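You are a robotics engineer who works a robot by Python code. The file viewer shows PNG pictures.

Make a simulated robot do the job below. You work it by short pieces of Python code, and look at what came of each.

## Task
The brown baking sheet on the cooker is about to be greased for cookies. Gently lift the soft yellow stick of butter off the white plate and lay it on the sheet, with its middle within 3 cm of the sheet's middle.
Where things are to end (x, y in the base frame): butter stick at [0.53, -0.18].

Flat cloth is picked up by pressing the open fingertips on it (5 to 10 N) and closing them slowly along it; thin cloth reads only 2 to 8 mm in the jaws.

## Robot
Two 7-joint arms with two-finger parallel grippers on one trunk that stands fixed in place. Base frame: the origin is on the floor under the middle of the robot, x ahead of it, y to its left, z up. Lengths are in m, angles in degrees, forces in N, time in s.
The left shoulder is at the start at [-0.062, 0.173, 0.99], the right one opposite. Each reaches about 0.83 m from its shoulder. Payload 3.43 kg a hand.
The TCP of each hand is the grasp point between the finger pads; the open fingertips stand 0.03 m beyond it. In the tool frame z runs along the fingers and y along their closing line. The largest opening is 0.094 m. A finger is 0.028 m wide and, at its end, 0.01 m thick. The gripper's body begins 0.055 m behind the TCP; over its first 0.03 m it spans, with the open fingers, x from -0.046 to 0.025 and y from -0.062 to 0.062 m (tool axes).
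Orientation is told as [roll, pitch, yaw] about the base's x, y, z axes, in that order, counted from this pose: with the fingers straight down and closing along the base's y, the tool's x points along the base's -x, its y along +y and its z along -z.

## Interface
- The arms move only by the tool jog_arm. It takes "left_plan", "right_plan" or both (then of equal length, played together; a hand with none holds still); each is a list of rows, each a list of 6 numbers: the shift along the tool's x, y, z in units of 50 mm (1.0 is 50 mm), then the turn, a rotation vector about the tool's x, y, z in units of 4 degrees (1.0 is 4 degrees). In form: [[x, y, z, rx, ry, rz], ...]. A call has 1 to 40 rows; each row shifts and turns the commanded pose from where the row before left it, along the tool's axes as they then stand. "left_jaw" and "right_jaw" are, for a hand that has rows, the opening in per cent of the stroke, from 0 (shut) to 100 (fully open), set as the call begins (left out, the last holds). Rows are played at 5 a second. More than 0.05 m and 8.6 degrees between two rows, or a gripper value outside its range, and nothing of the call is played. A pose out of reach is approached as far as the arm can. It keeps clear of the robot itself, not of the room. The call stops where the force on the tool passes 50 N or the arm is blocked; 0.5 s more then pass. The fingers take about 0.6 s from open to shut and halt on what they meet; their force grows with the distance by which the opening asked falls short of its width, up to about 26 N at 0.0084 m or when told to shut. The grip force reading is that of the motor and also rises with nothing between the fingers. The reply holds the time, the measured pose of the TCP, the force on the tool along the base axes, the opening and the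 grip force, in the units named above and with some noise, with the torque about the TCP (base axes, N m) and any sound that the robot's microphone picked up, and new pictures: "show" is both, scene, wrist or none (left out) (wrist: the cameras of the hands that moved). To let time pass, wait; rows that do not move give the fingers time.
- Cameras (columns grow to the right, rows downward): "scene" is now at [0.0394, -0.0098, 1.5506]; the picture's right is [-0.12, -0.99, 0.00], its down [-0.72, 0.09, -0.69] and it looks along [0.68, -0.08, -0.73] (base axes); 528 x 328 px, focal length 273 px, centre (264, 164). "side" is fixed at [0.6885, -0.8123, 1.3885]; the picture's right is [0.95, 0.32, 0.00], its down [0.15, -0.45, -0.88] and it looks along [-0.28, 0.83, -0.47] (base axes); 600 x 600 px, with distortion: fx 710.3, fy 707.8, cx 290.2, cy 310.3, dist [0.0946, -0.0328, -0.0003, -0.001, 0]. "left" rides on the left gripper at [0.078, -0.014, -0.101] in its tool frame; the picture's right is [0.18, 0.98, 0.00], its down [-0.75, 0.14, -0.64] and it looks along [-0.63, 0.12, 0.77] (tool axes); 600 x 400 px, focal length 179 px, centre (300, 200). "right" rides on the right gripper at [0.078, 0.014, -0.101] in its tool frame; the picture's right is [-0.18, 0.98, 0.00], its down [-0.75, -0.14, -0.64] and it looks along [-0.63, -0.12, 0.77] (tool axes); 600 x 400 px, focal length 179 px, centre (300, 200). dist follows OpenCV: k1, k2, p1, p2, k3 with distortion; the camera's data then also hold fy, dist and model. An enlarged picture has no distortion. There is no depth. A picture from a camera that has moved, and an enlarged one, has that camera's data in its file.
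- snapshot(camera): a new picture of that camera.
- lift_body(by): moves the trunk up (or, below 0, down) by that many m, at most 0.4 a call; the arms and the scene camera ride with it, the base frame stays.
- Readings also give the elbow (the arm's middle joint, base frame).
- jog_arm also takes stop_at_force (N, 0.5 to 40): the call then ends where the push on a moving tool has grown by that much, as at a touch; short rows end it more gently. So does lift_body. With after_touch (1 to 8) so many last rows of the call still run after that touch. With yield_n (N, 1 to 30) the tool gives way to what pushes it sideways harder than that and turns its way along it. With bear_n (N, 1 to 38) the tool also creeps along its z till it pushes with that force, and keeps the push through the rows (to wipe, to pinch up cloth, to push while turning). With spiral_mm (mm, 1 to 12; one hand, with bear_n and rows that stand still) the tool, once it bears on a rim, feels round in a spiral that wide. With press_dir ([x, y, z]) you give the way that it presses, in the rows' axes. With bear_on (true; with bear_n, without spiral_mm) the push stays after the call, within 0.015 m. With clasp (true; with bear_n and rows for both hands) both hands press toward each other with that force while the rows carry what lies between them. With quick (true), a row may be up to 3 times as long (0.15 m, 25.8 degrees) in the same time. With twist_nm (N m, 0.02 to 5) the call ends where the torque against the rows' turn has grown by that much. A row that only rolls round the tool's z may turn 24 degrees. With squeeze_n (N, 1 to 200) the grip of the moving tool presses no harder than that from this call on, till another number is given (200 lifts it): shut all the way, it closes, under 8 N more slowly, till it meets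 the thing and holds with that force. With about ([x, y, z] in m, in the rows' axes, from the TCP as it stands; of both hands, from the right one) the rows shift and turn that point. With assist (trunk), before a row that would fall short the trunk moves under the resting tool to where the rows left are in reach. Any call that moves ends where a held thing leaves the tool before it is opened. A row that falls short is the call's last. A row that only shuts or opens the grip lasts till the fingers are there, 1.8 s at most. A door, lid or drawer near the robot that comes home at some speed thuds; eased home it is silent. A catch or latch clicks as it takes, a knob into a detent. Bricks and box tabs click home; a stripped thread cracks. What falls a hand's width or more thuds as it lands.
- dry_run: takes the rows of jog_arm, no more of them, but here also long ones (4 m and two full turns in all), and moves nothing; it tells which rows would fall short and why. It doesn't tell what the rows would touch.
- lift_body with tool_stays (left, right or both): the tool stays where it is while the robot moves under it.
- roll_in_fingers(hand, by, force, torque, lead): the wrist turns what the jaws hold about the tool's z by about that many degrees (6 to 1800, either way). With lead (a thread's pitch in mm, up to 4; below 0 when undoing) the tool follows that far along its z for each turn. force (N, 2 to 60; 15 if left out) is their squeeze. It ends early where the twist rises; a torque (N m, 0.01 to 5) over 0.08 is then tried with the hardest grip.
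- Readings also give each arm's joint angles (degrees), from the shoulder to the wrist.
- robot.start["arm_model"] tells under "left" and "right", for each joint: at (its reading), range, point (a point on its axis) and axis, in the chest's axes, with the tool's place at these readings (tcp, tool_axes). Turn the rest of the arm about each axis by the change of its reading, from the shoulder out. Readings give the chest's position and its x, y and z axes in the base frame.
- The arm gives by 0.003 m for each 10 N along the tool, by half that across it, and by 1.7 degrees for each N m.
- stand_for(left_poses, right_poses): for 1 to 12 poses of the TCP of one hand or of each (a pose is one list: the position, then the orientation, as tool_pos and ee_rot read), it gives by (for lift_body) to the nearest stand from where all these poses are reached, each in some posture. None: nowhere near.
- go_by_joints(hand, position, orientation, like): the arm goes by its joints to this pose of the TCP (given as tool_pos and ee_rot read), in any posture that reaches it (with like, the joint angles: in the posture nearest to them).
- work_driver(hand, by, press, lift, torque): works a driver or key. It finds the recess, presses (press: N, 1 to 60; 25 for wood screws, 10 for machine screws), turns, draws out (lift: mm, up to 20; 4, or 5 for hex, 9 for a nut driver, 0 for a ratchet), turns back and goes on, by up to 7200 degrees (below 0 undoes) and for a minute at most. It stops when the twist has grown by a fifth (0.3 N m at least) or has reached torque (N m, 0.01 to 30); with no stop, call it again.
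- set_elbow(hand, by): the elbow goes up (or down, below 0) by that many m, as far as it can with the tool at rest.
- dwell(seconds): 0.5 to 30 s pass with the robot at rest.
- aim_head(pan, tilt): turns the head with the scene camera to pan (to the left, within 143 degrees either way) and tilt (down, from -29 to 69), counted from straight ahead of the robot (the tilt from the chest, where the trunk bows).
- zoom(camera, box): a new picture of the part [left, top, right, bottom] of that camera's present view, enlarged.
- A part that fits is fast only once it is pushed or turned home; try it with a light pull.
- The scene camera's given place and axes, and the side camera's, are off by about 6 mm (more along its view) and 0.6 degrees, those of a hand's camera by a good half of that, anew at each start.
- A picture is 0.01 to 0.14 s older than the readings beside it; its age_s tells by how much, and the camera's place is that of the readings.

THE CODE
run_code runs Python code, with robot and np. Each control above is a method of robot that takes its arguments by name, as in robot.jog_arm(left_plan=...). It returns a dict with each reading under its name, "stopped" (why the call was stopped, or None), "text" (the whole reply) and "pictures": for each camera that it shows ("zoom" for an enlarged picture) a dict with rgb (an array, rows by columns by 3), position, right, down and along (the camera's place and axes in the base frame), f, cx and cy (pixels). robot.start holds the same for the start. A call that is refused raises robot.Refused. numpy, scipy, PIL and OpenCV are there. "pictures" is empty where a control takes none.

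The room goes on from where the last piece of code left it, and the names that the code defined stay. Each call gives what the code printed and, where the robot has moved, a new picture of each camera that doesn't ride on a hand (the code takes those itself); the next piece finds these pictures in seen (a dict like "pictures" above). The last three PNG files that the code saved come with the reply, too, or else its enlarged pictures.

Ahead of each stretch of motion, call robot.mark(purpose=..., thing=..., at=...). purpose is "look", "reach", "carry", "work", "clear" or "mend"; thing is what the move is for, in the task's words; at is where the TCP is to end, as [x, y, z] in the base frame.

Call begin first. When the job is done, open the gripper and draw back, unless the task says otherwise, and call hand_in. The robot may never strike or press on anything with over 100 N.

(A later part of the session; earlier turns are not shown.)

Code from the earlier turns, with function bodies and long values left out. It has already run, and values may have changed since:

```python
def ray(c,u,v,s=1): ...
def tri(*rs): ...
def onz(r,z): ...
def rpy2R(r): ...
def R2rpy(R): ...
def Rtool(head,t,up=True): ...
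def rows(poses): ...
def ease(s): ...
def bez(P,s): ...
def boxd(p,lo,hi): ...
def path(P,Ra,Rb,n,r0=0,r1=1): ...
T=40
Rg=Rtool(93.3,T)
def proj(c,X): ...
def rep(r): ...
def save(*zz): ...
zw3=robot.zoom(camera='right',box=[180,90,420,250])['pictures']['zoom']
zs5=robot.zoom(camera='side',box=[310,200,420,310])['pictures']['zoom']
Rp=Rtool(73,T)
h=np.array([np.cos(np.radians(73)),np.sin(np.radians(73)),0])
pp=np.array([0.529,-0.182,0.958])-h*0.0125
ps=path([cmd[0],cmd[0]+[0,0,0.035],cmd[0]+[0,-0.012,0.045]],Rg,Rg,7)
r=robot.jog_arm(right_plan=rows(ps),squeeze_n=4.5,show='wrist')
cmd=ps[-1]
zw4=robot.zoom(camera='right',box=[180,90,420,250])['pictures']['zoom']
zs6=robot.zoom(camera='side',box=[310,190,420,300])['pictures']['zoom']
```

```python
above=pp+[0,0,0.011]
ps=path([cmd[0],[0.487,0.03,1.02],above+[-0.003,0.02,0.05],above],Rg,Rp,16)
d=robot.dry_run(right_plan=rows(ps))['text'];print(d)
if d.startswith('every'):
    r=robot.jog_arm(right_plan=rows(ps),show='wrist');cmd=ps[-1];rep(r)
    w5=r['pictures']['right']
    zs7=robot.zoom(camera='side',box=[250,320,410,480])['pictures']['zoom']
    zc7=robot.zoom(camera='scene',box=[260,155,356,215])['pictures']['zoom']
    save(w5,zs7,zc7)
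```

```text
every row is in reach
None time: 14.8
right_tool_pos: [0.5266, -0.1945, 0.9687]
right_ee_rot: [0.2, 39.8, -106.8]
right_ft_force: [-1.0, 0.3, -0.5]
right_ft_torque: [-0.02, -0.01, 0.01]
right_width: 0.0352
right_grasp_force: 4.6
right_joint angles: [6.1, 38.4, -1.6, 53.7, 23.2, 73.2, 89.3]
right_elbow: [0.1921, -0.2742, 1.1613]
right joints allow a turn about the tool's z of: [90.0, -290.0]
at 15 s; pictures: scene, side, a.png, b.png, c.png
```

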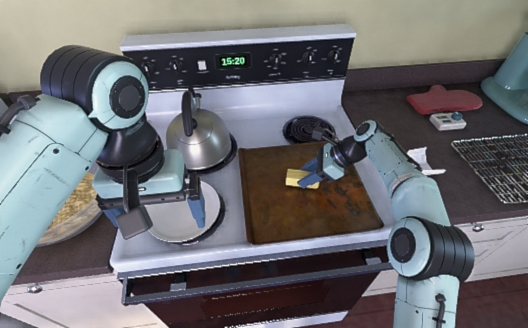

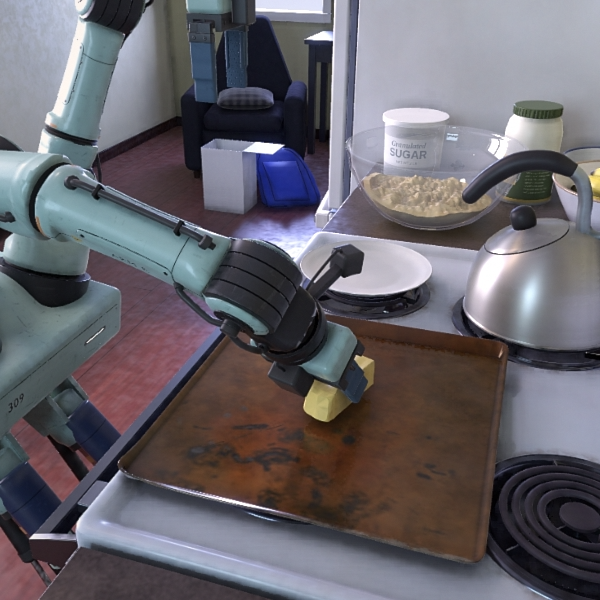

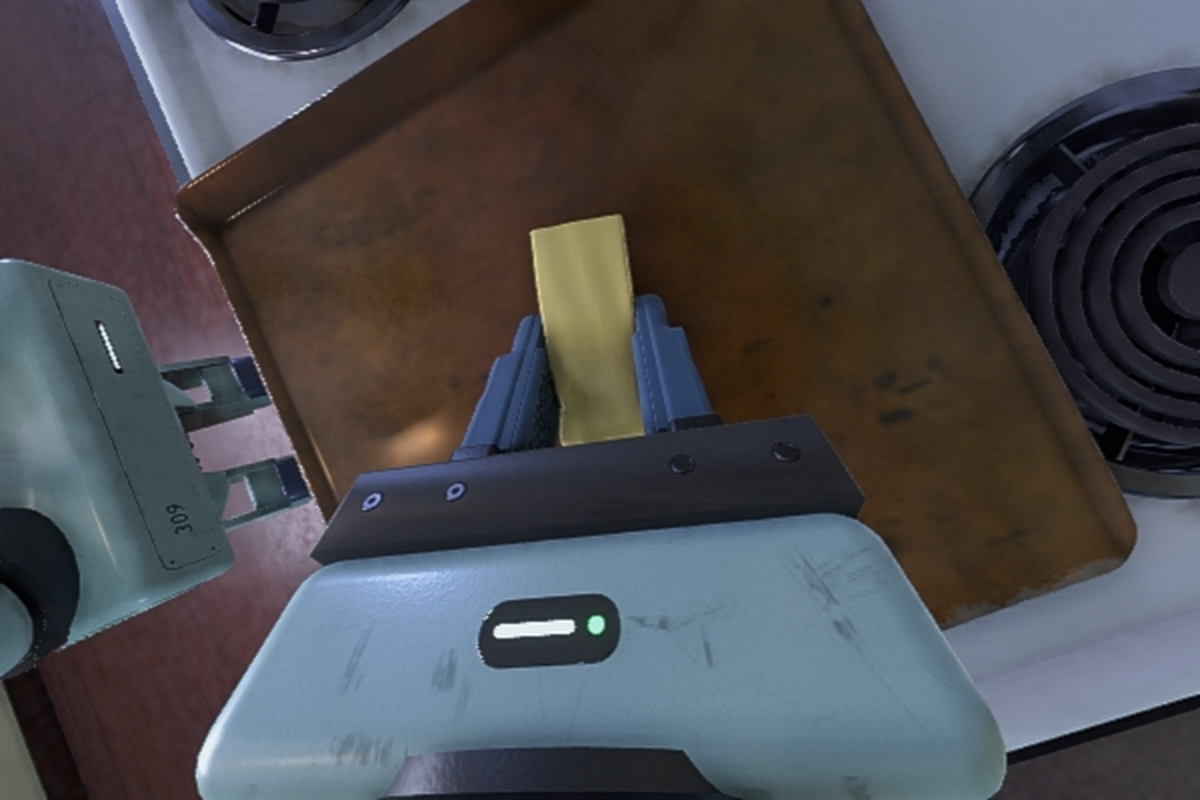

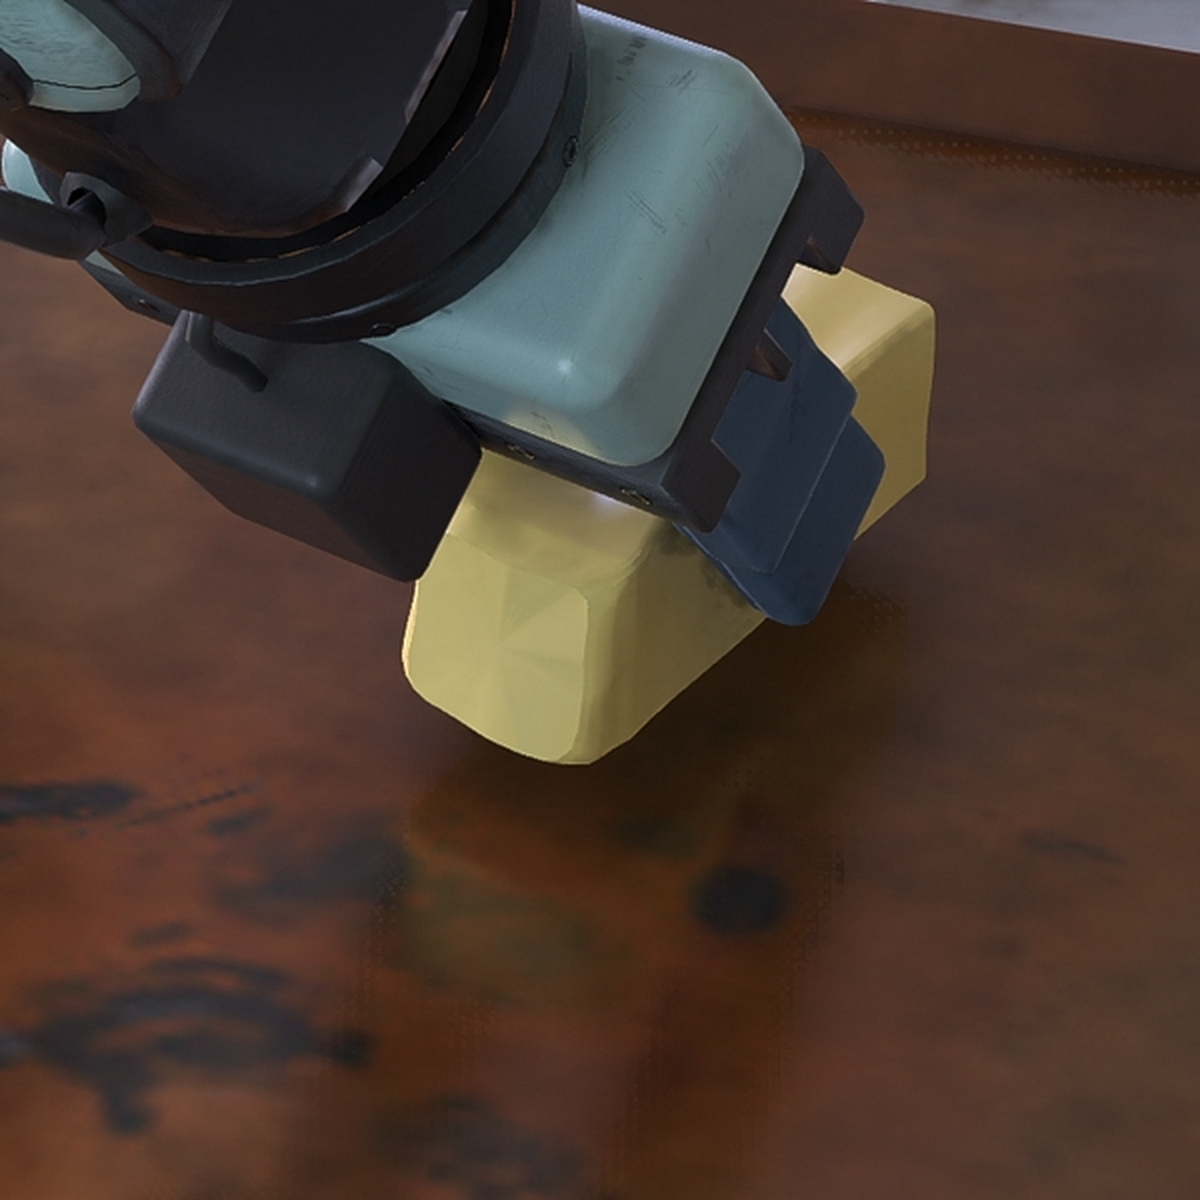

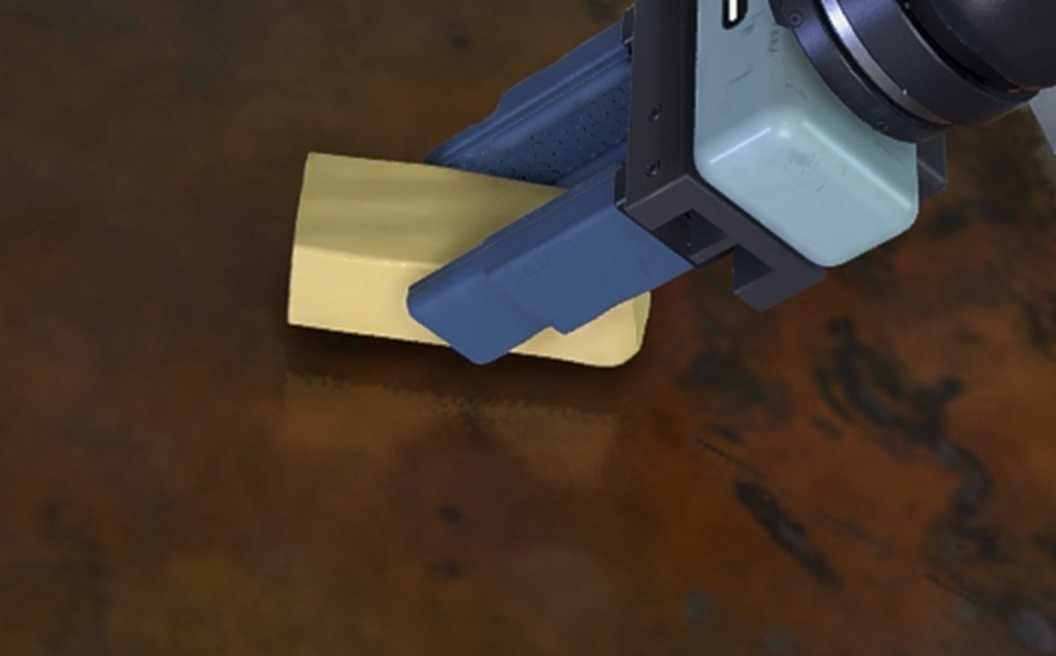

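```python
dz=np.cumsum([0,2.5,3,2,1.5,1,.6,.5,.5,.5,.5,.5,.5,.5])/1000
ps=[(cmd[0]-[0,0,d],Rp) for d in dz]
r=robot.jog_arm(right_plan=rows(ps),stop_at_force=1.5);rep(r)
zs7=robot.zoom(camera='side',box=[250,320,410,480])['pictures']['zoom']
zc7=robot.zoom(camera='scene',box=[260,155,356,215])['pictures']['zoom']
save(zs7,zc7)
```

```text
stopped in row 10 (right hand): the force on the tool changed by as much as was asked; the commanded pose now lies on the row's line, as far along as the tool got time: 17.3
right_tool_pos: [0.524, -0.1925, 0.9568]
right_ee_rot: [0.2, 39.8, -106.8]
right_ft_force: [0.2, -0.2, 0.2]
right_ft_torque: [0.0, 0.0, 0.01]
right_width: 0.0353
right_grasp_force: 5.1
right_joint angles: [6.5, 38.5, -1.5, 55.5, 23.5, 71.5, 88.2]
right_elbow: [0.1951, -0.2796, 1.1618]
right joints allow a turn about the tool's z of: [90.0, -280.0]
stopped in row 10 (right hand): the force on the tool changed by as much as was asked; the commanded pose now lies on the row's line, as far along as the tool got
at 17 s; pictures: scene, side, a.png, b.png
```

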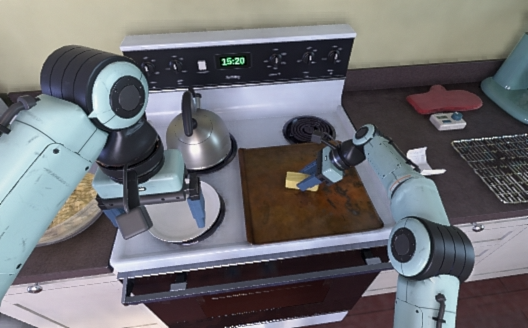

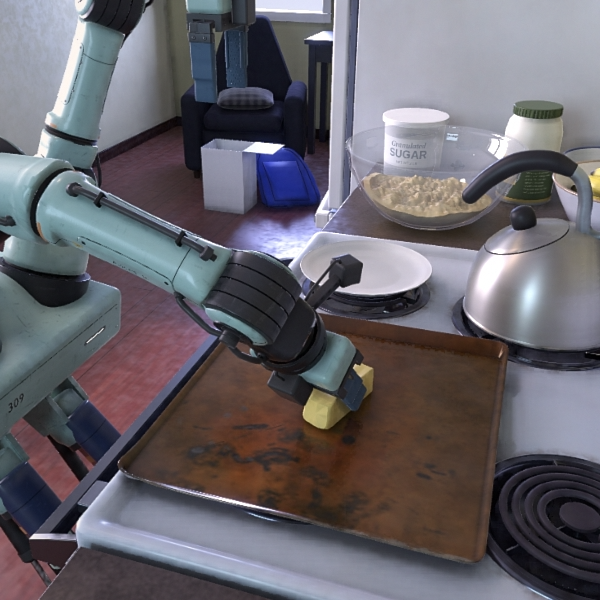

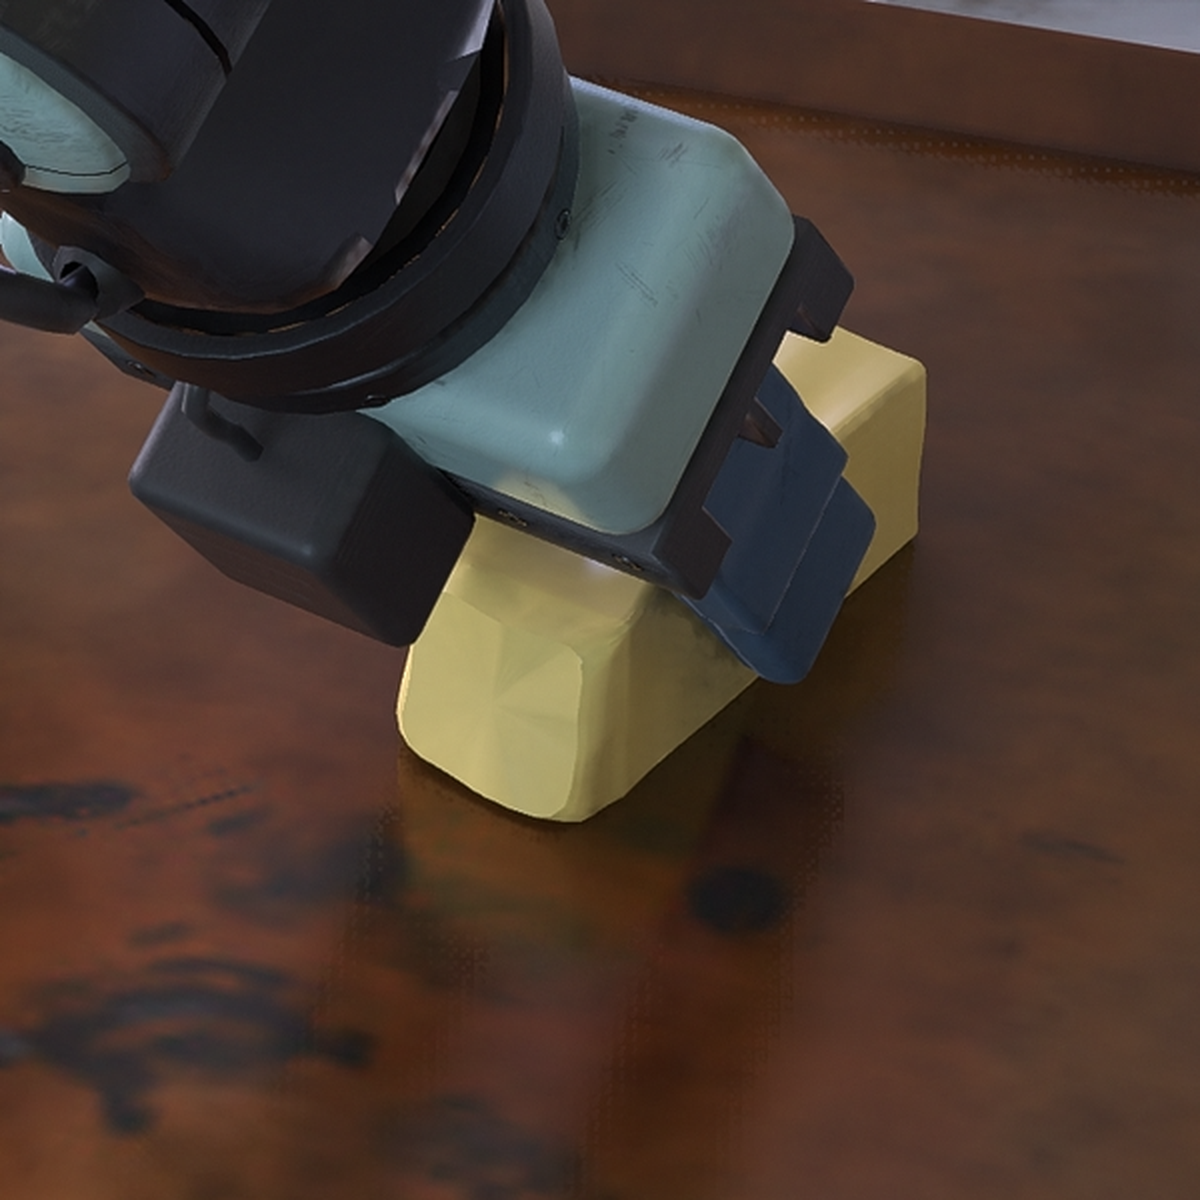

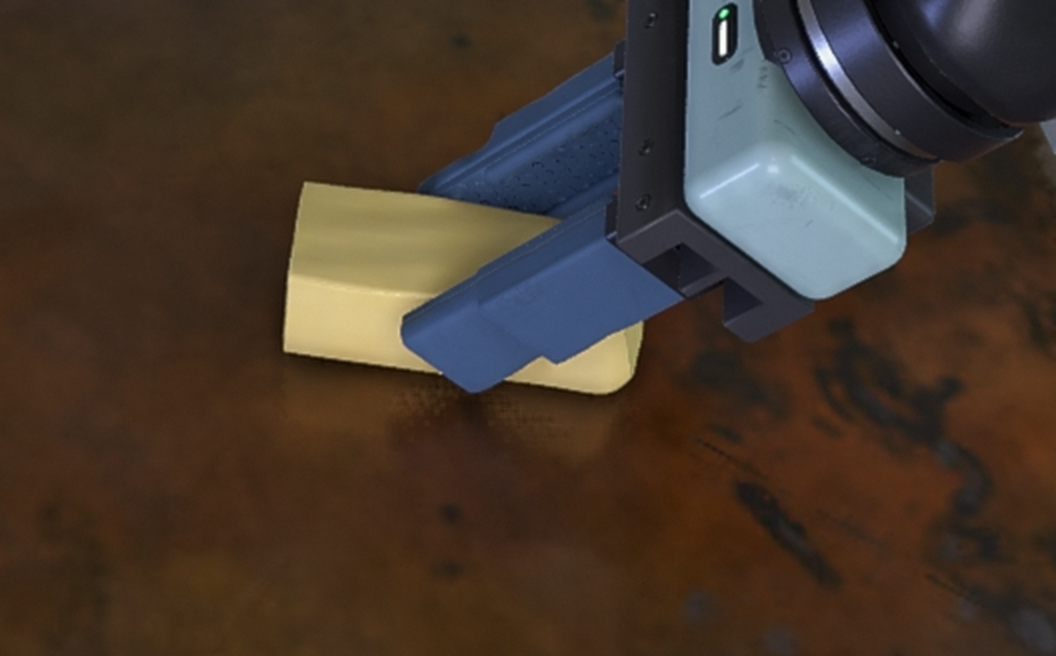

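```python
pc=np.array(r['right_tool_pos'])
end=pc+[-0.085,-0.07,0.135]
ps=path([pc,pc-Rp[:,2]*0.05+[0,0,0.01],pc-Rp[:,2]*0.08+[0,0,0.035],end],Rp,Rp,9)
d=robot.dry_run(right_plan=rows(ps))['text'];print(d)
if d.startswith('every'):
    robot.mark(purpose='clear',thing='butter stick',at=[float(v) for v in end])
    r=robot.jog_arm(right_plan=[[0]*6],right_jaw=66);rep(r)
    if r['right_width']>0.052:
        r=robot.jog_arm(right_plan=rows(ps),show='wrist');rep(r)
zs8=robot.zoom(camera='side',box=[270,330,410,470])['pictures']['zoom']
zc8=robot.zoom(camera='scene',box=[215,130,415,255])['pictures']['zoom']
zw8=robot.snapshot(camera='right')['pictures']['right']
save(zs8,zc8,zw8)
```

```text
every row is in reach
None time: 17.9
right_tool_pos: [0.5239, -0.1925, 0.9567]
right_ee_rot: [0.2, 39.8, -106.8]
right_ft_force: [-0.2, -0.6, -0.7]
right_mean force: [0.39, -0.3, 0.26]
right_ft_torque: [-0.02, -0.04, 0.01]
right_width: 0.0623
right_grasp_force: 0.0
right_joint angles: [6.5, 38.5, -1.5, 55.5, 23.4, 71.5, 88.2]
right_elbow: [0.1951, -0.2796, 1.1618]
right joints allow a turn about the tool's z of: [90.0, -280.0]
None time: 20.3
right_tool_pos: [0.4407, -0.2647, 1.0932]
right_ee_rot: [0.3, 39.8, -106.7]
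right_ft_force: [0.2, -0.2, -0.9]
right_ft_torque: [0.0, 0.01, -0.02]
right_width: 0.0623
right_grasp_force: 0.0
right_joint angles: [10.7, 19.9, -2.6, 59.1, 23.6, 87.3, 89.2]
right_elbow: [0.1145, -0.3006, 1.2309]
right joints allow a turn about the tool's z of: [90.0, -270.0]
at 20 s; pictures: scene, side, a.png, b.png, c.png
```

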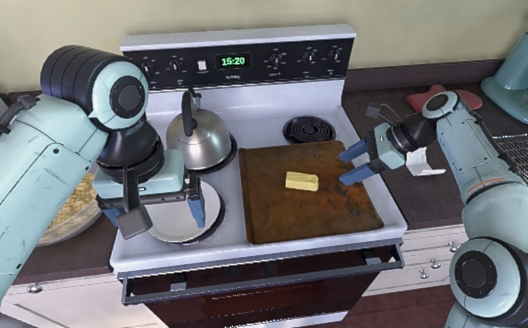

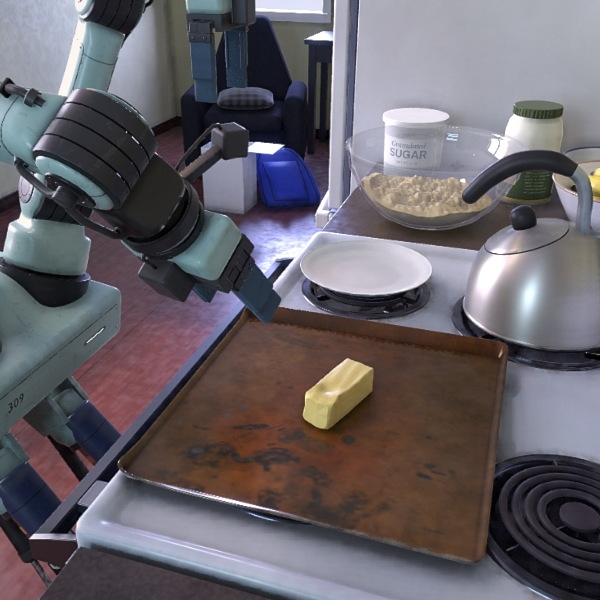

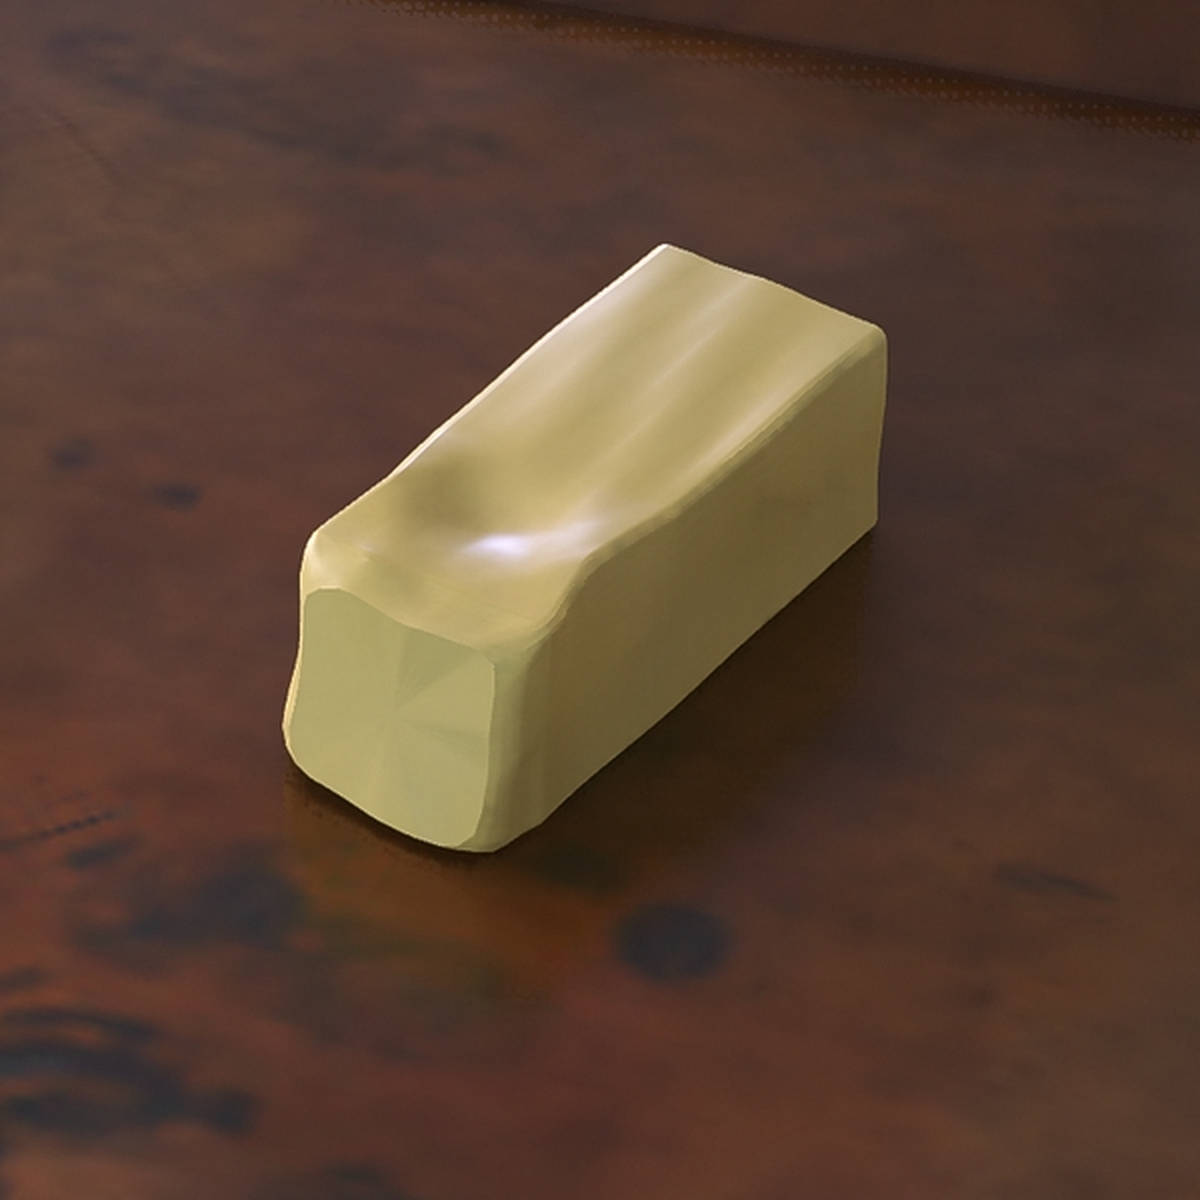

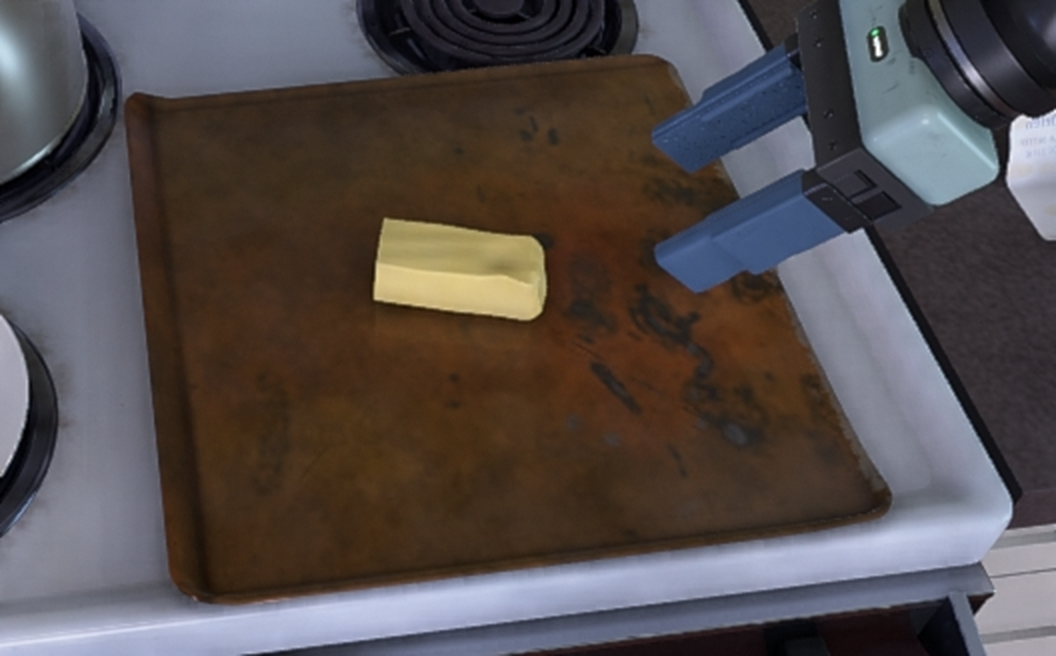

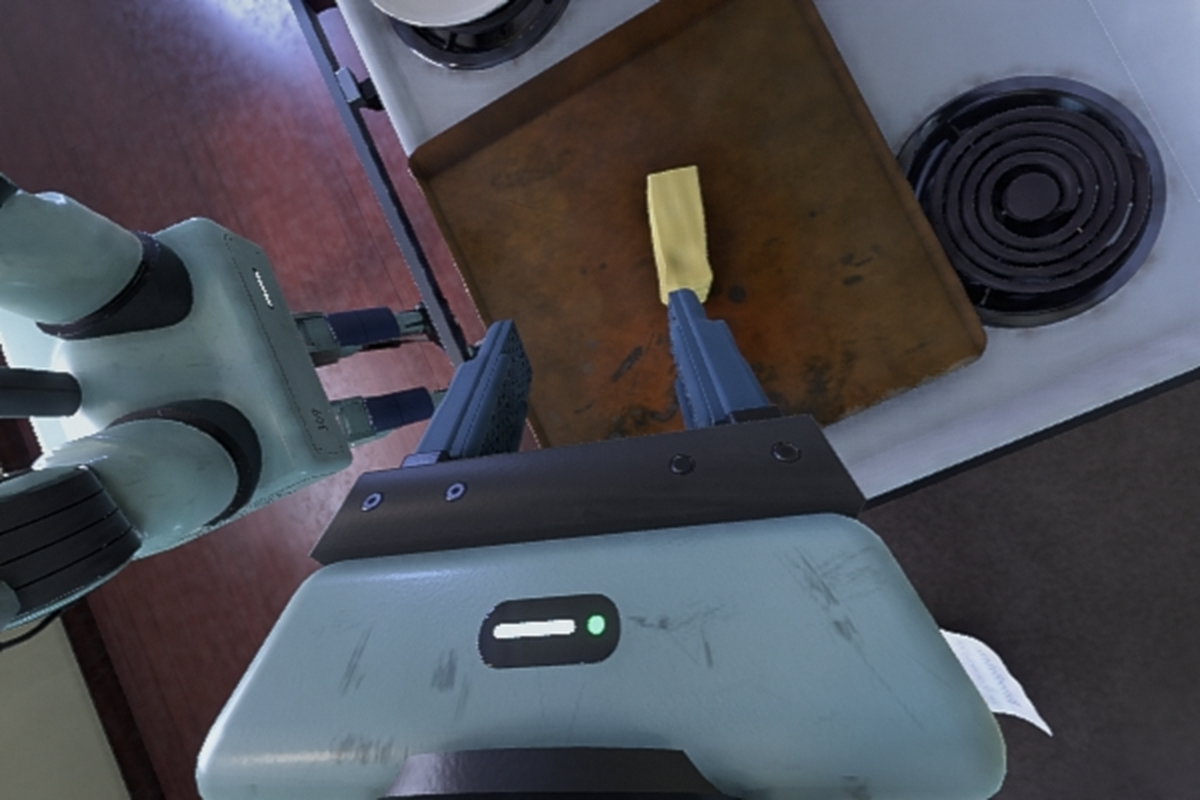

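```python
a=tri(ray(zs8,664,245,2),ray(zc8,376,264,2));b=tri(ray(zs8,884,330,2),ray(zc8,385,218,2));print(a,b)
e=[onz(ray(zs8,*p,2),0.922) for p in [(300,770),(490,852)]];print(e)
mid=((a[0]+b[0])/2+(e[0]+e[1])/2)/2
C=np.array([onz(ray(zc8,*p,2),0.933) for p in [(182,598),(889,510),(128,95),(668,57)]]);print(C)
print('butter',mid[:2],'sheet',C.mean(0)[:2],np.linalg.norm(mid[:2]-C.mean(0)[:2]),np.linalg.norm(mid[:2]-[0.53,-0.18]))
save(robot.zoom(camera='scene',box=[258,154,346,209])['pictures']['zoom'],robot.zoom(camera='left',box=[90,125,210,205])['pictures']['zoom'],robot.zoom(camera='right',box=[280,78,400,158])['pictures']['zoom'])
```

```text
(array([ 0.5268, -0.1306,  0.9527]), [0.0006, 0.0006]) (array([ 0.5595, -0.1414,  0.9525]), [0.0006, 0.0006])
[array([ 0.5034, -0.2188,  0.922 ]), array([ 0.5307, -0.2271,  0.922 ])]
[[ 0.3551 -0.0102  0.933 ]
 [ 0.3609 -0.3555  0.933 ]
 [ 0.6978 -0.0036  0.933 ]
 [ 0.6927 -0.351   0.933 ]]
butter [ 0.5301 -0.1795] sheet [ 0.5266 -0.1801] 0.003544965445236268 0.0005431582532077945
at 20 s; pictures: a.png, b.png, c.png
```

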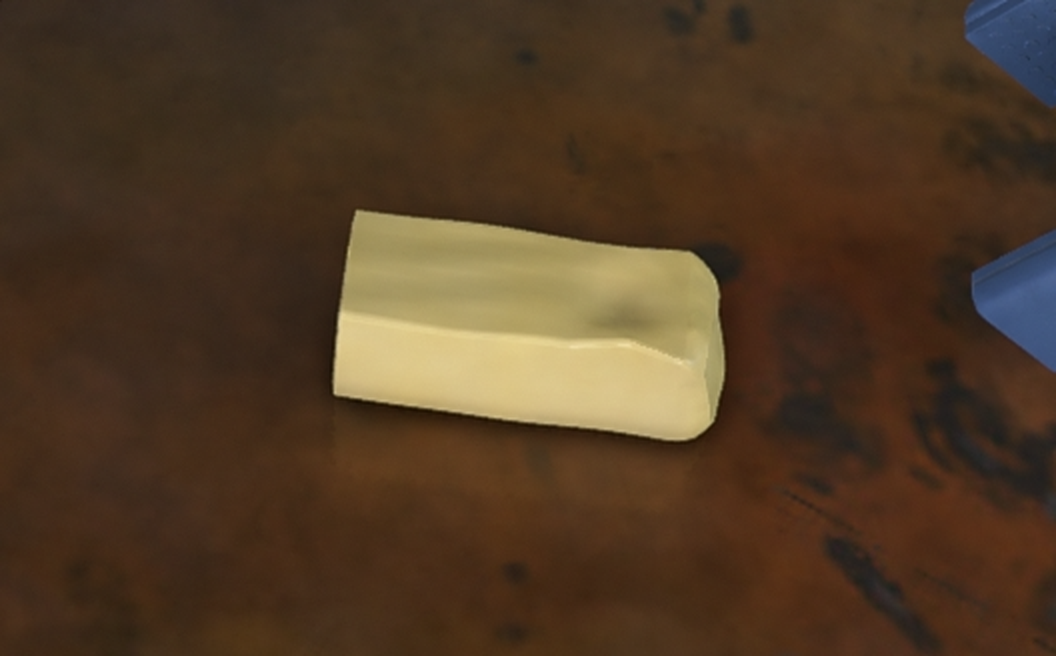

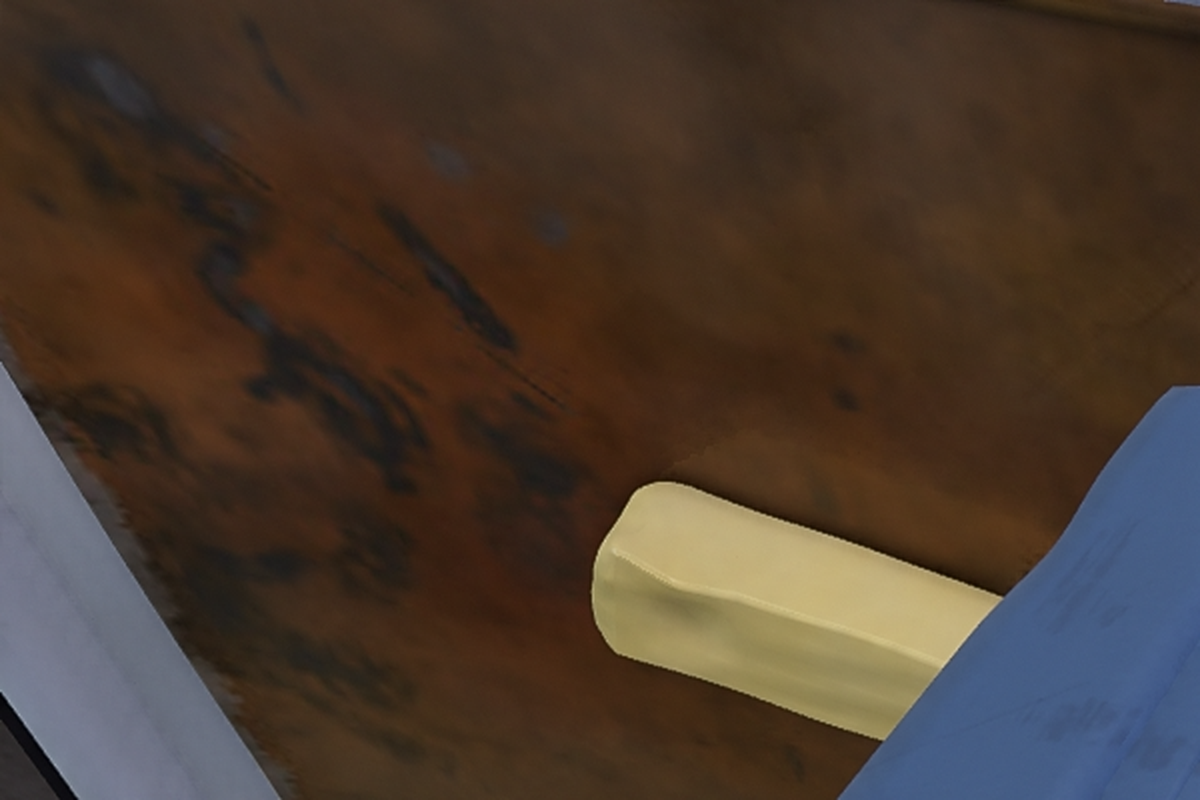

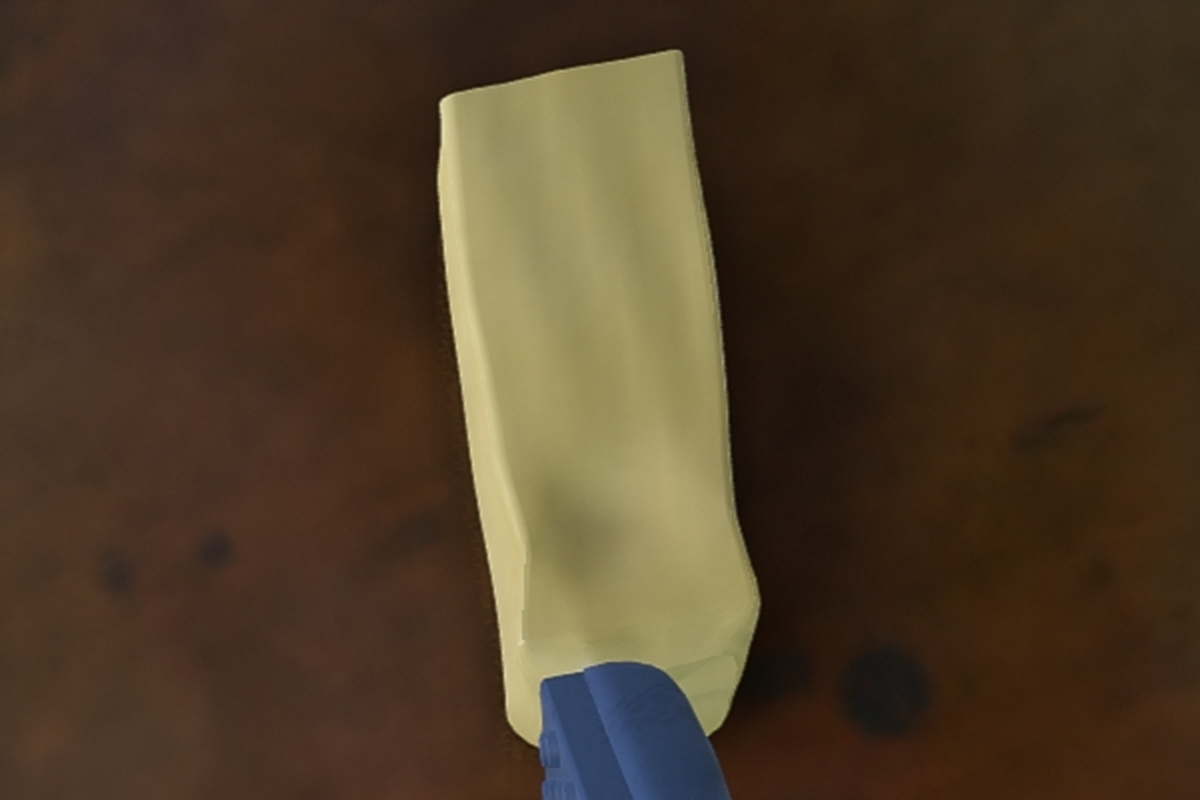

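Request:
hand_in()

```text
Handed in.
```

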